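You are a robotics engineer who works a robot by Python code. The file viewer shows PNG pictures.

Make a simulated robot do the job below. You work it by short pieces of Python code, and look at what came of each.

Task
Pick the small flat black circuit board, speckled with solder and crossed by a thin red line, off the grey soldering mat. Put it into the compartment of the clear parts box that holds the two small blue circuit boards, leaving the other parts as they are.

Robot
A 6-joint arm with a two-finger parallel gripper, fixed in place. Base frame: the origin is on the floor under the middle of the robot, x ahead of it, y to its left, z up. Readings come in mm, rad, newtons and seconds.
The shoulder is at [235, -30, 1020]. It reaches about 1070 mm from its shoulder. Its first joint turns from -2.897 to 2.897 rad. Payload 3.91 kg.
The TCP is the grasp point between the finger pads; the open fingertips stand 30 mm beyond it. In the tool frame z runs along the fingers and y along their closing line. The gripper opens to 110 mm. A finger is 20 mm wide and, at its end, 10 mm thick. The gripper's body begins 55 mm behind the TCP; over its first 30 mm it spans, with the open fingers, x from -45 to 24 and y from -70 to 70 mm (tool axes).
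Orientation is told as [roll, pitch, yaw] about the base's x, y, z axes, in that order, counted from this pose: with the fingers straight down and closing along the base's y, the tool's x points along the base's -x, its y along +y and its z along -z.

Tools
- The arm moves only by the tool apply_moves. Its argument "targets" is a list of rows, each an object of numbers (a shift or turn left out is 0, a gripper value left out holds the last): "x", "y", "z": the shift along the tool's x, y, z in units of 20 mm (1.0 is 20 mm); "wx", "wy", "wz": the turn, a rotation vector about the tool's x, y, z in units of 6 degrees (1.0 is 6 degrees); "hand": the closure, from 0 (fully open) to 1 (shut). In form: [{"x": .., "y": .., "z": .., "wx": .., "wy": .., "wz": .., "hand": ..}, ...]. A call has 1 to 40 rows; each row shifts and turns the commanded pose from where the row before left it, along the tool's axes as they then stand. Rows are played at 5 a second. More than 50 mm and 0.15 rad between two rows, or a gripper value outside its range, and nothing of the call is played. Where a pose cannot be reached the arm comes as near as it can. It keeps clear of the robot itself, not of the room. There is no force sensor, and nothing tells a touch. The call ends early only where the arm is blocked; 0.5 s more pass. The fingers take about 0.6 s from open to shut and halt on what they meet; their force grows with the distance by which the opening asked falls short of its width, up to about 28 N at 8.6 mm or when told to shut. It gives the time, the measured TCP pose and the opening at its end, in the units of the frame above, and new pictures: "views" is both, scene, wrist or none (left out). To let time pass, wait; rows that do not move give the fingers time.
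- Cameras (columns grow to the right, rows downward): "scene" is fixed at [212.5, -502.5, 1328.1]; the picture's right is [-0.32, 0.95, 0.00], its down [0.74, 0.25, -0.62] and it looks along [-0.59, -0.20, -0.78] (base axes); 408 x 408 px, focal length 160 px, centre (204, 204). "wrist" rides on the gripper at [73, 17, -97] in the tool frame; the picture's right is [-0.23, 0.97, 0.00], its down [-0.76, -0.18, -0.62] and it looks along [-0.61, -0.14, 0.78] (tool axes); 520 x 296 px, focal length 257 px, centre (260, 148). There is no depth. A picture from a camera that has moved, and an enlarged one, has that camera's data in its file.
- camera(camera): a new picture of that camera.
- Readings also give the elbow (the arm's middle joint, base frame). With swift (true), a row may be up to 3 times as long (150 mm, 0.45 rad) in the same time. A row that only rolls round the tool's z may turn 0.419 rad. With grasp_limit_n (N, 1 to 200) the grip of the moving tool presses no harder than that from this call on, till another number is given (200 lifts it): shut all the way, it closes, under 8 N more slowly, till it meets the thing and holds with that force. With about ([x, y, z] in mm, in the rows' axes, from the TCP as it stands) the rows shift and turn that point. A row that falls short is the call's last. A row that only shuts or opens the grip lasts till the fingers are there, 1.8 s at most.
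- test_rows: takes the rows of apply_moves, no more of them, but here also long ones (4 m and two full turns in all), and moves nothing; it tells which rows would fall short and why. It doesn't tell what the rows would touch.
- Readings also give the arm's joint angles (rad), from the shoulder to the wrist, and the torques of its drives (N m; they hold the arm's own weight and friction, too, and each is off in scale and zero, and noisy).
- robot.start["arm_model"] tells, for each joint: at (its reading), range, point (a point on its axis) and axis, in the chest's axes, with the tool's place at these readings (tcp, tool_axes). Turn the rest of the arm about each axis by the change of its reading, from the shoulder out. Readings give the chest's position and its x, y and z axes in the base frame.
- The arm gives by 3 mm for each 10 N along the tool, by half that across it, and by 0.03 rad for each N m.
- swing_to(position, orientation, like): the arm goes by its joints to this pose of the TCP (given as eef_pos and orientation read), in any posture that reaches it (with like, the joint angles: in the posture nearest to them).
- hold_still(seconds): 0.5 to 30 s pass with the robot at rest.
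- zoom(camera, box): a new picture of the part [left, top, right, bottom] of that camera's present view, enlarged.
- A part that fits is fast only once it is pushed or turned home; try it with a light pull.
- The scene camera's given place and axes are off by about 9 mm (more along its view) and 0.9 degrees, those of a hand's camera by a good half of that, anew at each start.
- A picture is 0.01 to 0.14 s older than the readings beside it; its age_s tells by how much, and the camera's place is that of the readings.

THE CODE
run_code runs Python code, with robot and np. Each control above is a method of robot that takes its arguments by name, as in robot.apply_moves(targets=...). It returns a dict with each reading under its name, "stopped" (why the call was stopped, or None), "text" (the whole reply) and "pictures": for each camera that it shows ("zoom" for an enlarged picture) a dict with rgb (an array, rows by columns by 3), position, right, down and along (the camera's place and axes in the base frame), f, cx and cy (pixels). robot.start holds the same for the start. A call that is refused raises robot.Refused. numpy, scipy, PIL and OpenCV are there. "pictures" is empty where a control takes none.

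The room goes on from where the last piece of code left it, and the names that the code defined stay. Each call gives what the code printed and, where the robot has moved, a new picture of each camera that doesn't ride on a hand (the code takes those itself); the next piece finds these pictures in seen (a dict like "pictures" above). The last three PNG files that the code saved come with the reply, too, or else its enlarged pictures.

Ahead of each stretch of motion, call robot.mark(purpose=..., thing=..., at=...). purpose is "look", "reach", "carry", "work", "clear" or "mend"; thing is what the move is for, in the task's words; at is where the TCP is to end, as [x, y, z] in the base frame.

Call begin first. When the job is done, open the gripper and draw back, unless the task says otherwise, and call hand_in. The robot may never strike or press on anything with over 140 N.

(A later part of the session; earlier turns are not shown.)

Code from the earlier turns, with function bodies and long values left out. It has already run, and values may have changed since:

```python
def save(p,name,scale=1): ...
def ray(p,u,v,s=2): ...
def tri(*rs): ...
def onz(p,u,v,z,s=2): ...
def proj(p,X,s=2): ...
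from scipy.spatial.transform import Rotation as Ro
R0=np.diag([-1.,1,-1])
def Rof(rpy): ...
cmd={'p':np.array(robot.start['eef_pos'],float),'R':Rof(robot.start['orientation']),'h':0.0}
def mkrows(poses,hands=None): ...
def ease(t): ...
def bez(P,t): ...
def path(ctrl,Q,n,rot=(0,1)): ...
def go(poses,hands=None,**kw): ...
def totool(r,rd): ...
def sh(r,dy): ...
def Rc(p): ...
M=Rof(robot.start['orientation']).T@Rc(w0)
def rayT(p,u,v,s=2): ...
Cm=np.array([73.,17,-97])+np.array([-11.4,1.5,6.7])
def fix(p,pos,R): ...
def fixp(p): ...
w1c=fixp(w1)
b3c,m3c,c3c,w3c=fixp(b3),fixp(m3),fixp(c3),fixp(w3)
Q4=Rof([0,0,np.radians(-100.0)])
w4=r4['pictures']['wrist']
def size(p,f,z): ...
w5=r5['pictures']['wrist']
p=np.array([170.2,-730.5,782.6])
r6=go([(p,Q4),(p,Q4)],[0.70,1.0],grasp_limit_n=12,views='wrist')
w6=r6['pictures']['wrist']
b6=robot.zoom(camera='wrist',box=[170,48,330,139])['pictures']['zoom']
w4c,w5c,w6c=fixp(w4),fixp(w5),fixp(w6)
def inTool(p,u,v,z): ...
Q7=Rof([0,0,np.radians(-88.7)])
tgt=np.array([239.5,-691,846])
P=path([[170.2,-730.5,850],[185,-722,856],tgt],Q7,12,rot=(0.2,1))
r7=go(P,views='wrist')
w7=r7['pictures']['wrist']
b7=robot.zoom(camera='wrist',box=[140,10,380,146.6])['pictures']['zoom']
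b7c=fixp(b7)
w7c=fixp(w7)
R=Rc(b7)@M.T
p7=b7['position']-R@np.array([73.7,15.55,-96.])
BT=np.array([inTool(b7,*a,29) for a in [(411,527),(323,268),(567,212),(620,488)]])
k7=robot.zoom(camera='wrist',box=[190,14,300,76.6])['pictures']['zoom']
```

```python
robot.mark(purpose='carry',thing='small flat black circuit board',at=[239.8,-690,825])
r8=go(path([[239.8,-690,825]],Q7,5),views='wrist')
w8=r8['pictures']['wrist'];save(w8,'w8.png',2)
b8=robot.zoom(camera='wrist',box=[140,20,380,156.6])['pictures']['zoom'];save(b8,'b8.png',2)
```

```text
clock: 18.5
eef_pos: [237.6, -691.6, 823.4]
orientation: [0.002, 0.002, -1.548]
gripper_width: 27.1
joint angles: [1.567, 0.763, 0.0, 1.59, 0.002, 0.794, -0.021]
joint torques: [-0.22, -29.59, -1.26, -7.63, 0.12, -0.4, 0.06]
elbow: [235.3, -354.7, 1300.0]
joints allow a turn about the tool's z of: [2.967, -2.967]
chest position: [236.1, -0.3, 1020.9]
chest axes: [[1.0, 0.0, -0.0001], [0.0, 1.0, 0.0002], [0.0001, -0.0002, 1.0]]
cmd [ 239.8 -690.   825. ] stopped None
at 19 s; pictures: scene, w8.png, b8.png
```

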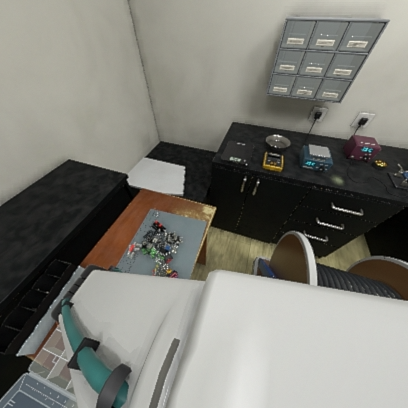

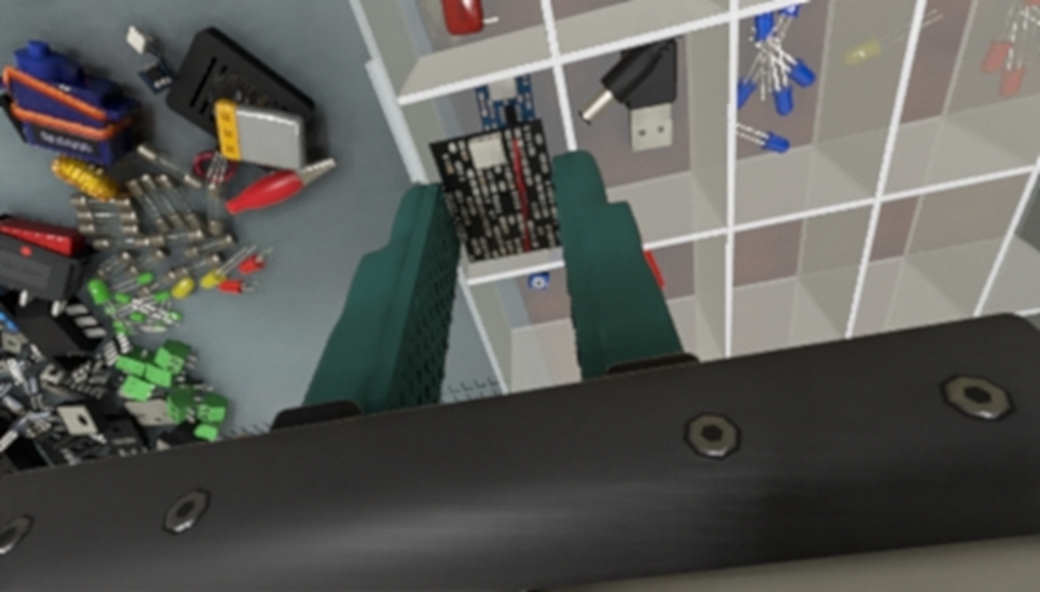

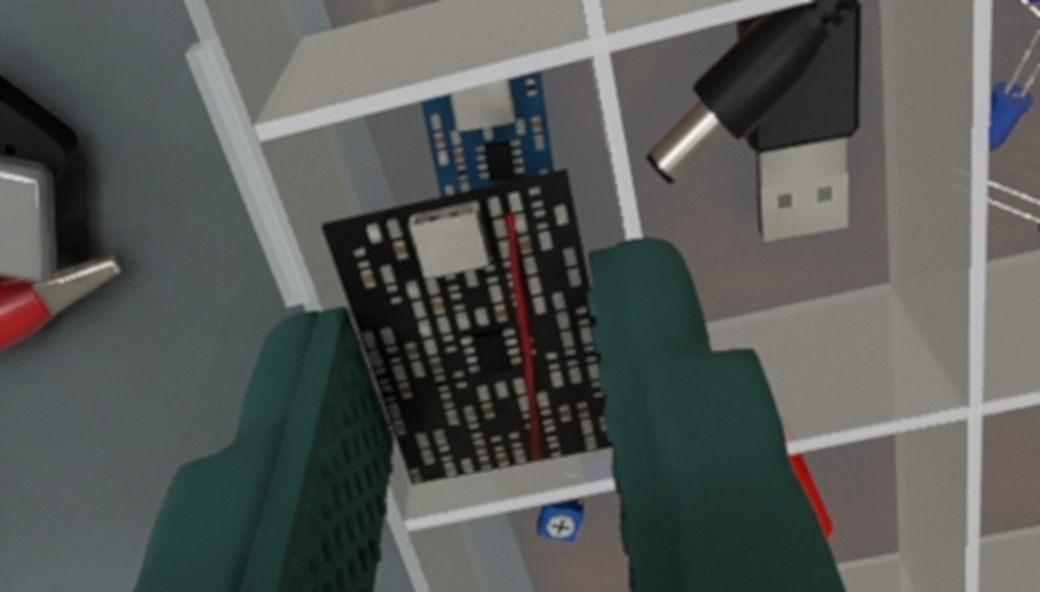

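```python
print('board',np.array([inTool(b8,*a,29.5) for a in [(411,484),(323,225),(567,169),(620,445)]]))
for zt in (30.5,32,34):
    print(zt,np.array([inTool(b8,*a,zt) for a in [(260,141),(593,56),(406,520),(612,478),(625,240),(318,300)]])[:,:2].round(1).tolist())
```

```text
board [[-16.35 -14.17  29.5 ]
 [ 19.54 -13.69  29.5 ]
 [ 19.49  14.03  29.5 ]
 [-16.6   13.53  29.5 ]]
30.5 [[29.5, -17.4], [29.9, 18.9], [-22.5, -16.8], [-22.1, 11.6], [9.8, 18.8], [10.7, -17.6]]
32 [[29.1, -17.9], [29.5, 18.9], [-23.6, -17.2], [-23.1, 11.5], [9.1, 18.8], [10.1, -18.0]]
34 [[28.6, -18.5], [29.0, 18.9], [-25.0, -17.8], [-24.5, 11.4], [8.3, 18.8], [9.2, -18.6]]
at 19 s; pictures: none, as the robot has not moved
```

```python
robot.mark(purpose='clear',thing='small flat black circuit board',at=[239.8,-690,825])
p=cmd['p'].copy()
r9=go([(p,Q7),(p,Q7)],[0.655,0.655],views='wrist')
w9=r9['pictures']['wrist'];save(w9,'w9.png',2)
b9=robot.zoom(camera='wrist',box=[140,20,380,156.6])['pictures']['zoom'];save(b9,'b9.png',2)
```

```text
clock: 19.7
eef_pos: [237.7, -691.3, 823.9]
orientation: [0.002, 0.002, -1.548]
gripper_width: 38.1
joint angles: [1.567, 0.761, 0.0, 1.59, 0.002, 0.794, -0.021]
joint torques: [-1.12, -29.95, -0.67, -7.57, 0.04, -0.43, 0.04]
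elbow: [238.1, -356.2, 1303.7]
joints allow a turn about the tool's z of: [2.967, -2.967]
chest position: [236.1, -0.3, 1020.9]
chest axes: [[1.0, 0.0, -0.0001], [0.0, 1.0, 0.0002], [0.0001, -0.0002, 1.0]]
cmd [ 239.8 -690.   825. ] stopped None
at 20 s; pictures: scene, w9.png, b9.png
```

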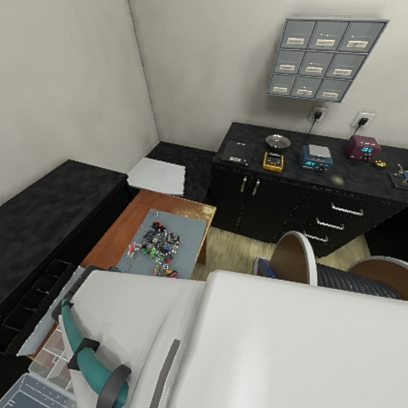

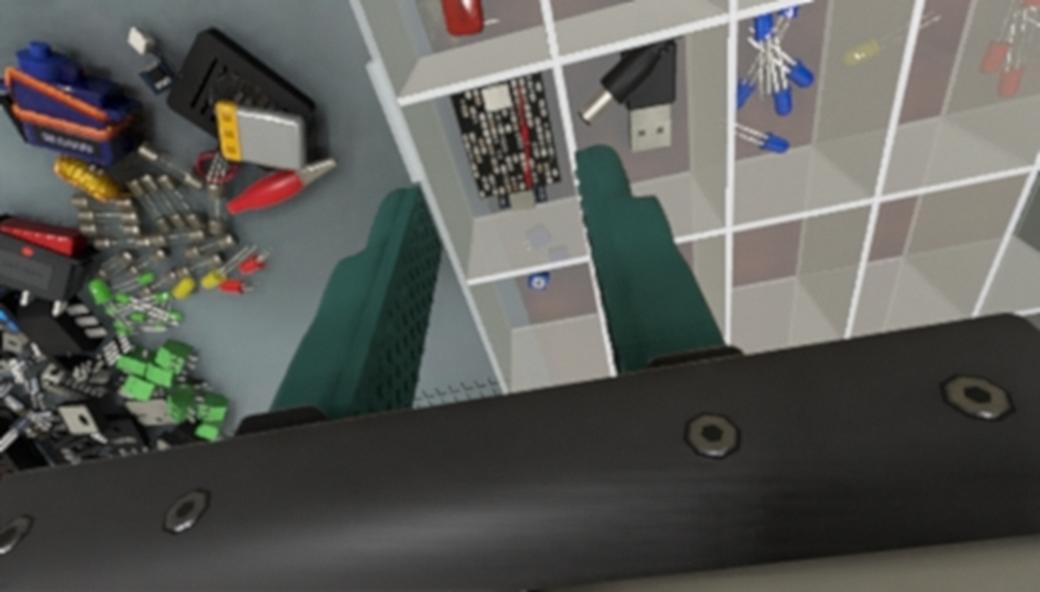

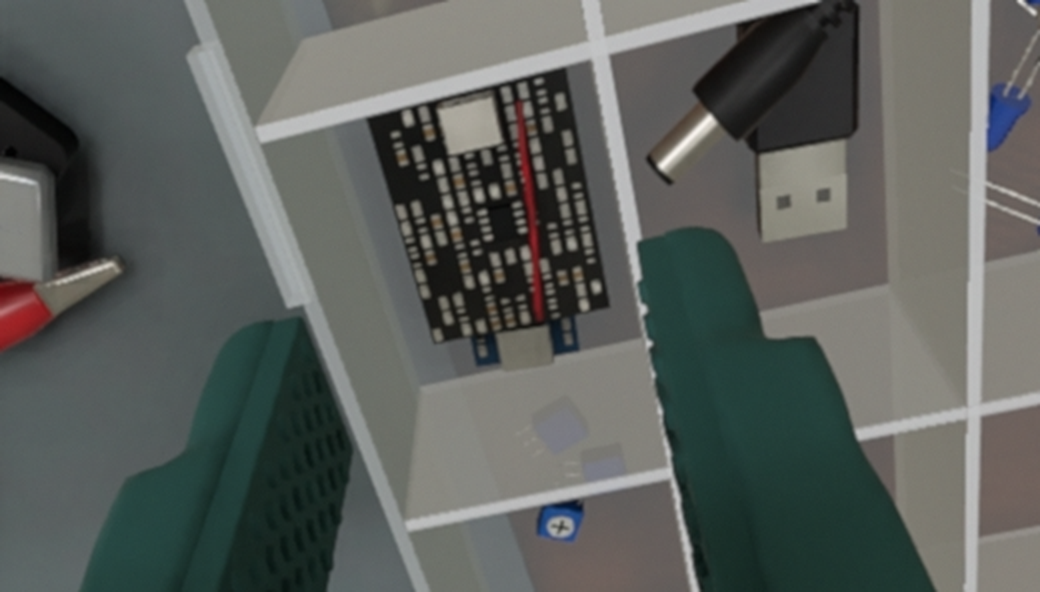

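```python
robot.mark(purpose='clear',thing='small flat black circuit board',at=[240,-680,900])
P=path([[239.8,-690,865],[240,-680,900]],Q7,7)
r10=go(P,[0.655,0.655,0.5,0.3,0.1,0,0],views='wrist')
w10=r10['pictures']['wrist'];save(w10,'w10.png',2)
b10=robot.zoom(camera='wrist',box=[170,0,350,102.5])['pictures']['zoom'];save(b10,'b10.png',2)
sE=robot.zoom(camera='scene',box=[110,205,210,305])['pictures']['zoom'];save(sE,'sE.png',2)
```

```text
clock: 21.4
eef_pos: [239.9, -681.7, 901.1]
orientation: [0.002, -0.001, -1.549]
gripper_width: 110.0
joint angles: [1.564, 0.637, 0.0, 1.606, 0.002, 0.897, -0.017]
joint torques: [1.15, -27.11, -0.82, -9.36, 0.12, -0.47, 0.15]
elbow: [238.7, -320.4, 1340.2]
joints allow a turn about the tool's z of: [2.967, -2.967]
chest position: [236.0, -0.2, 1020.9]
chest axes: [[1.0, 0.0, 0.0], [0.0, 1.0, 0.0001], [0.0, -0.0001, 1.0]]
cmd [ 240. -680.  900.] stopped None
at 21 s; pictures: scene, w10.png, b10.png, sE.png
```

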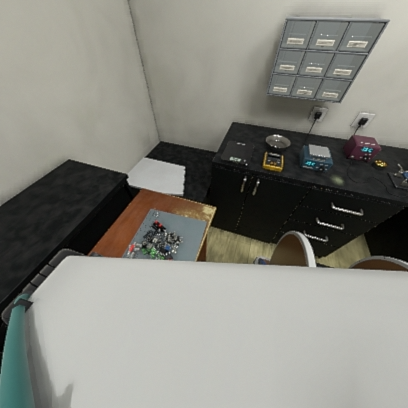

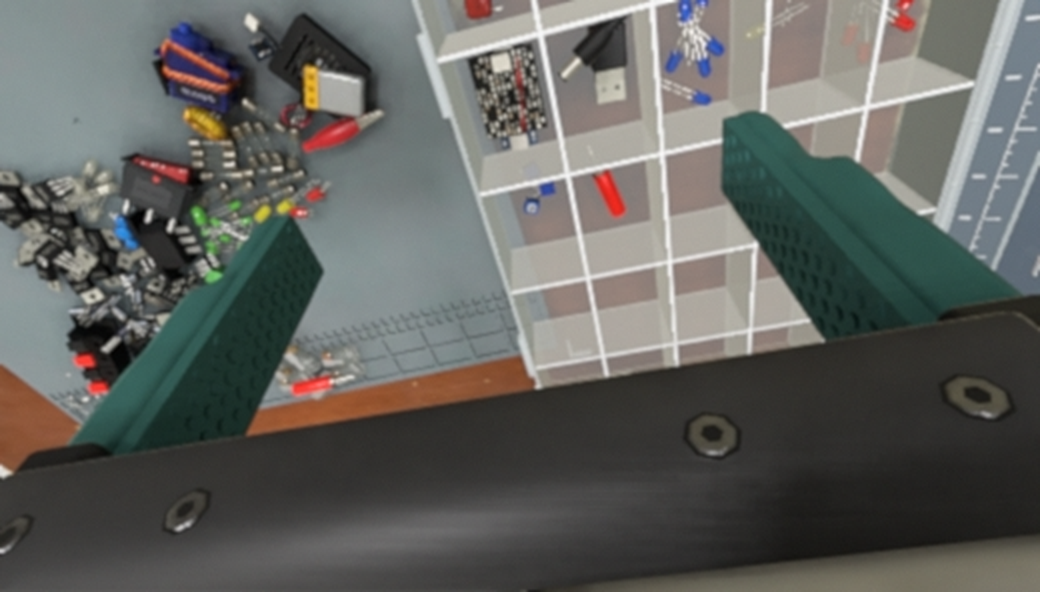

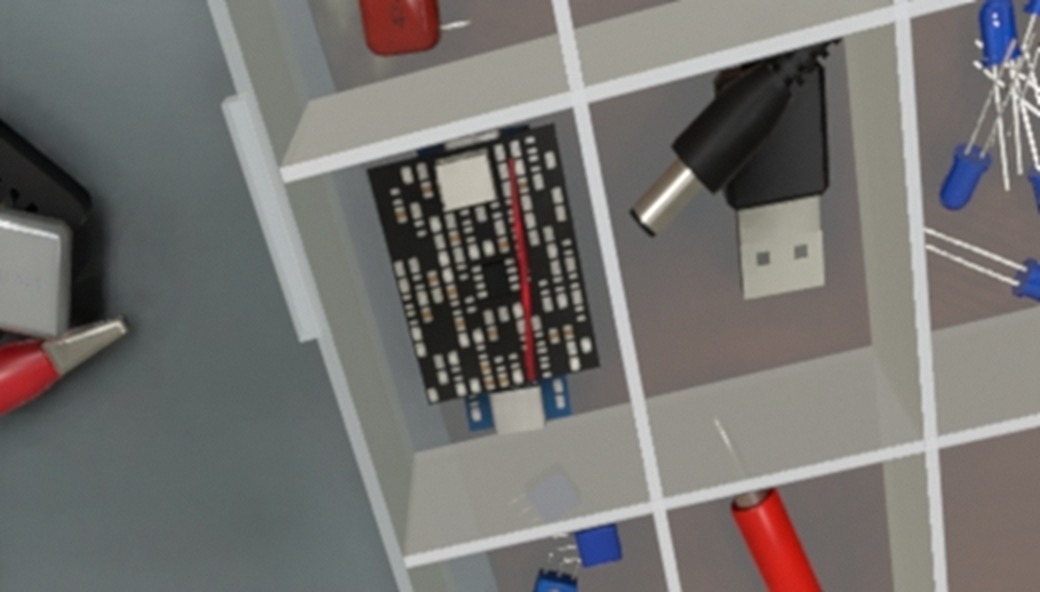

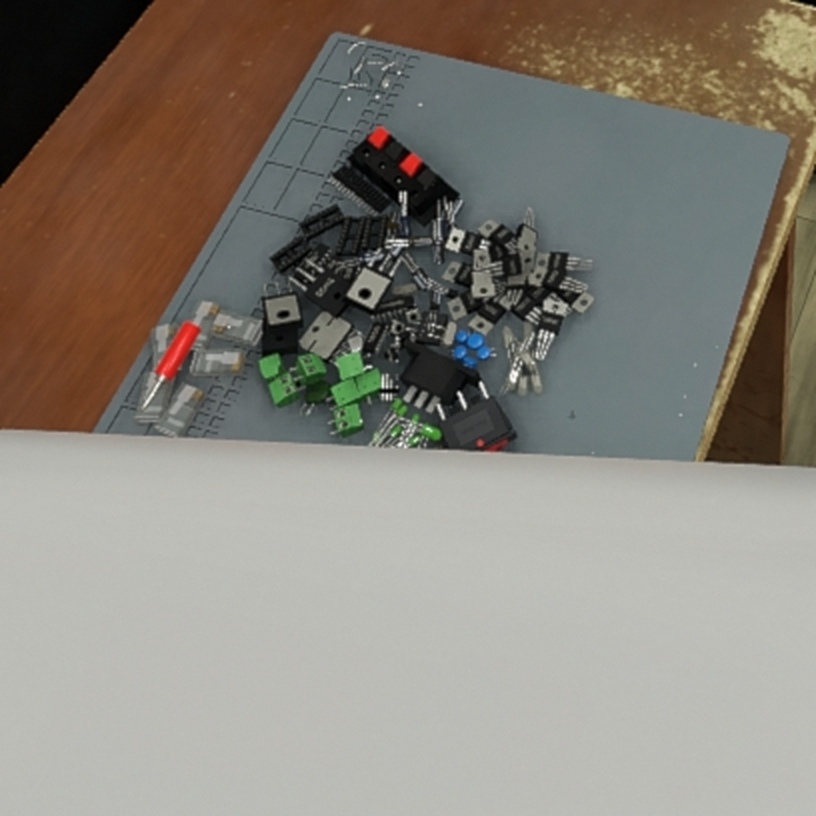

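Request:
hand_in()

```text
Handed in.
```

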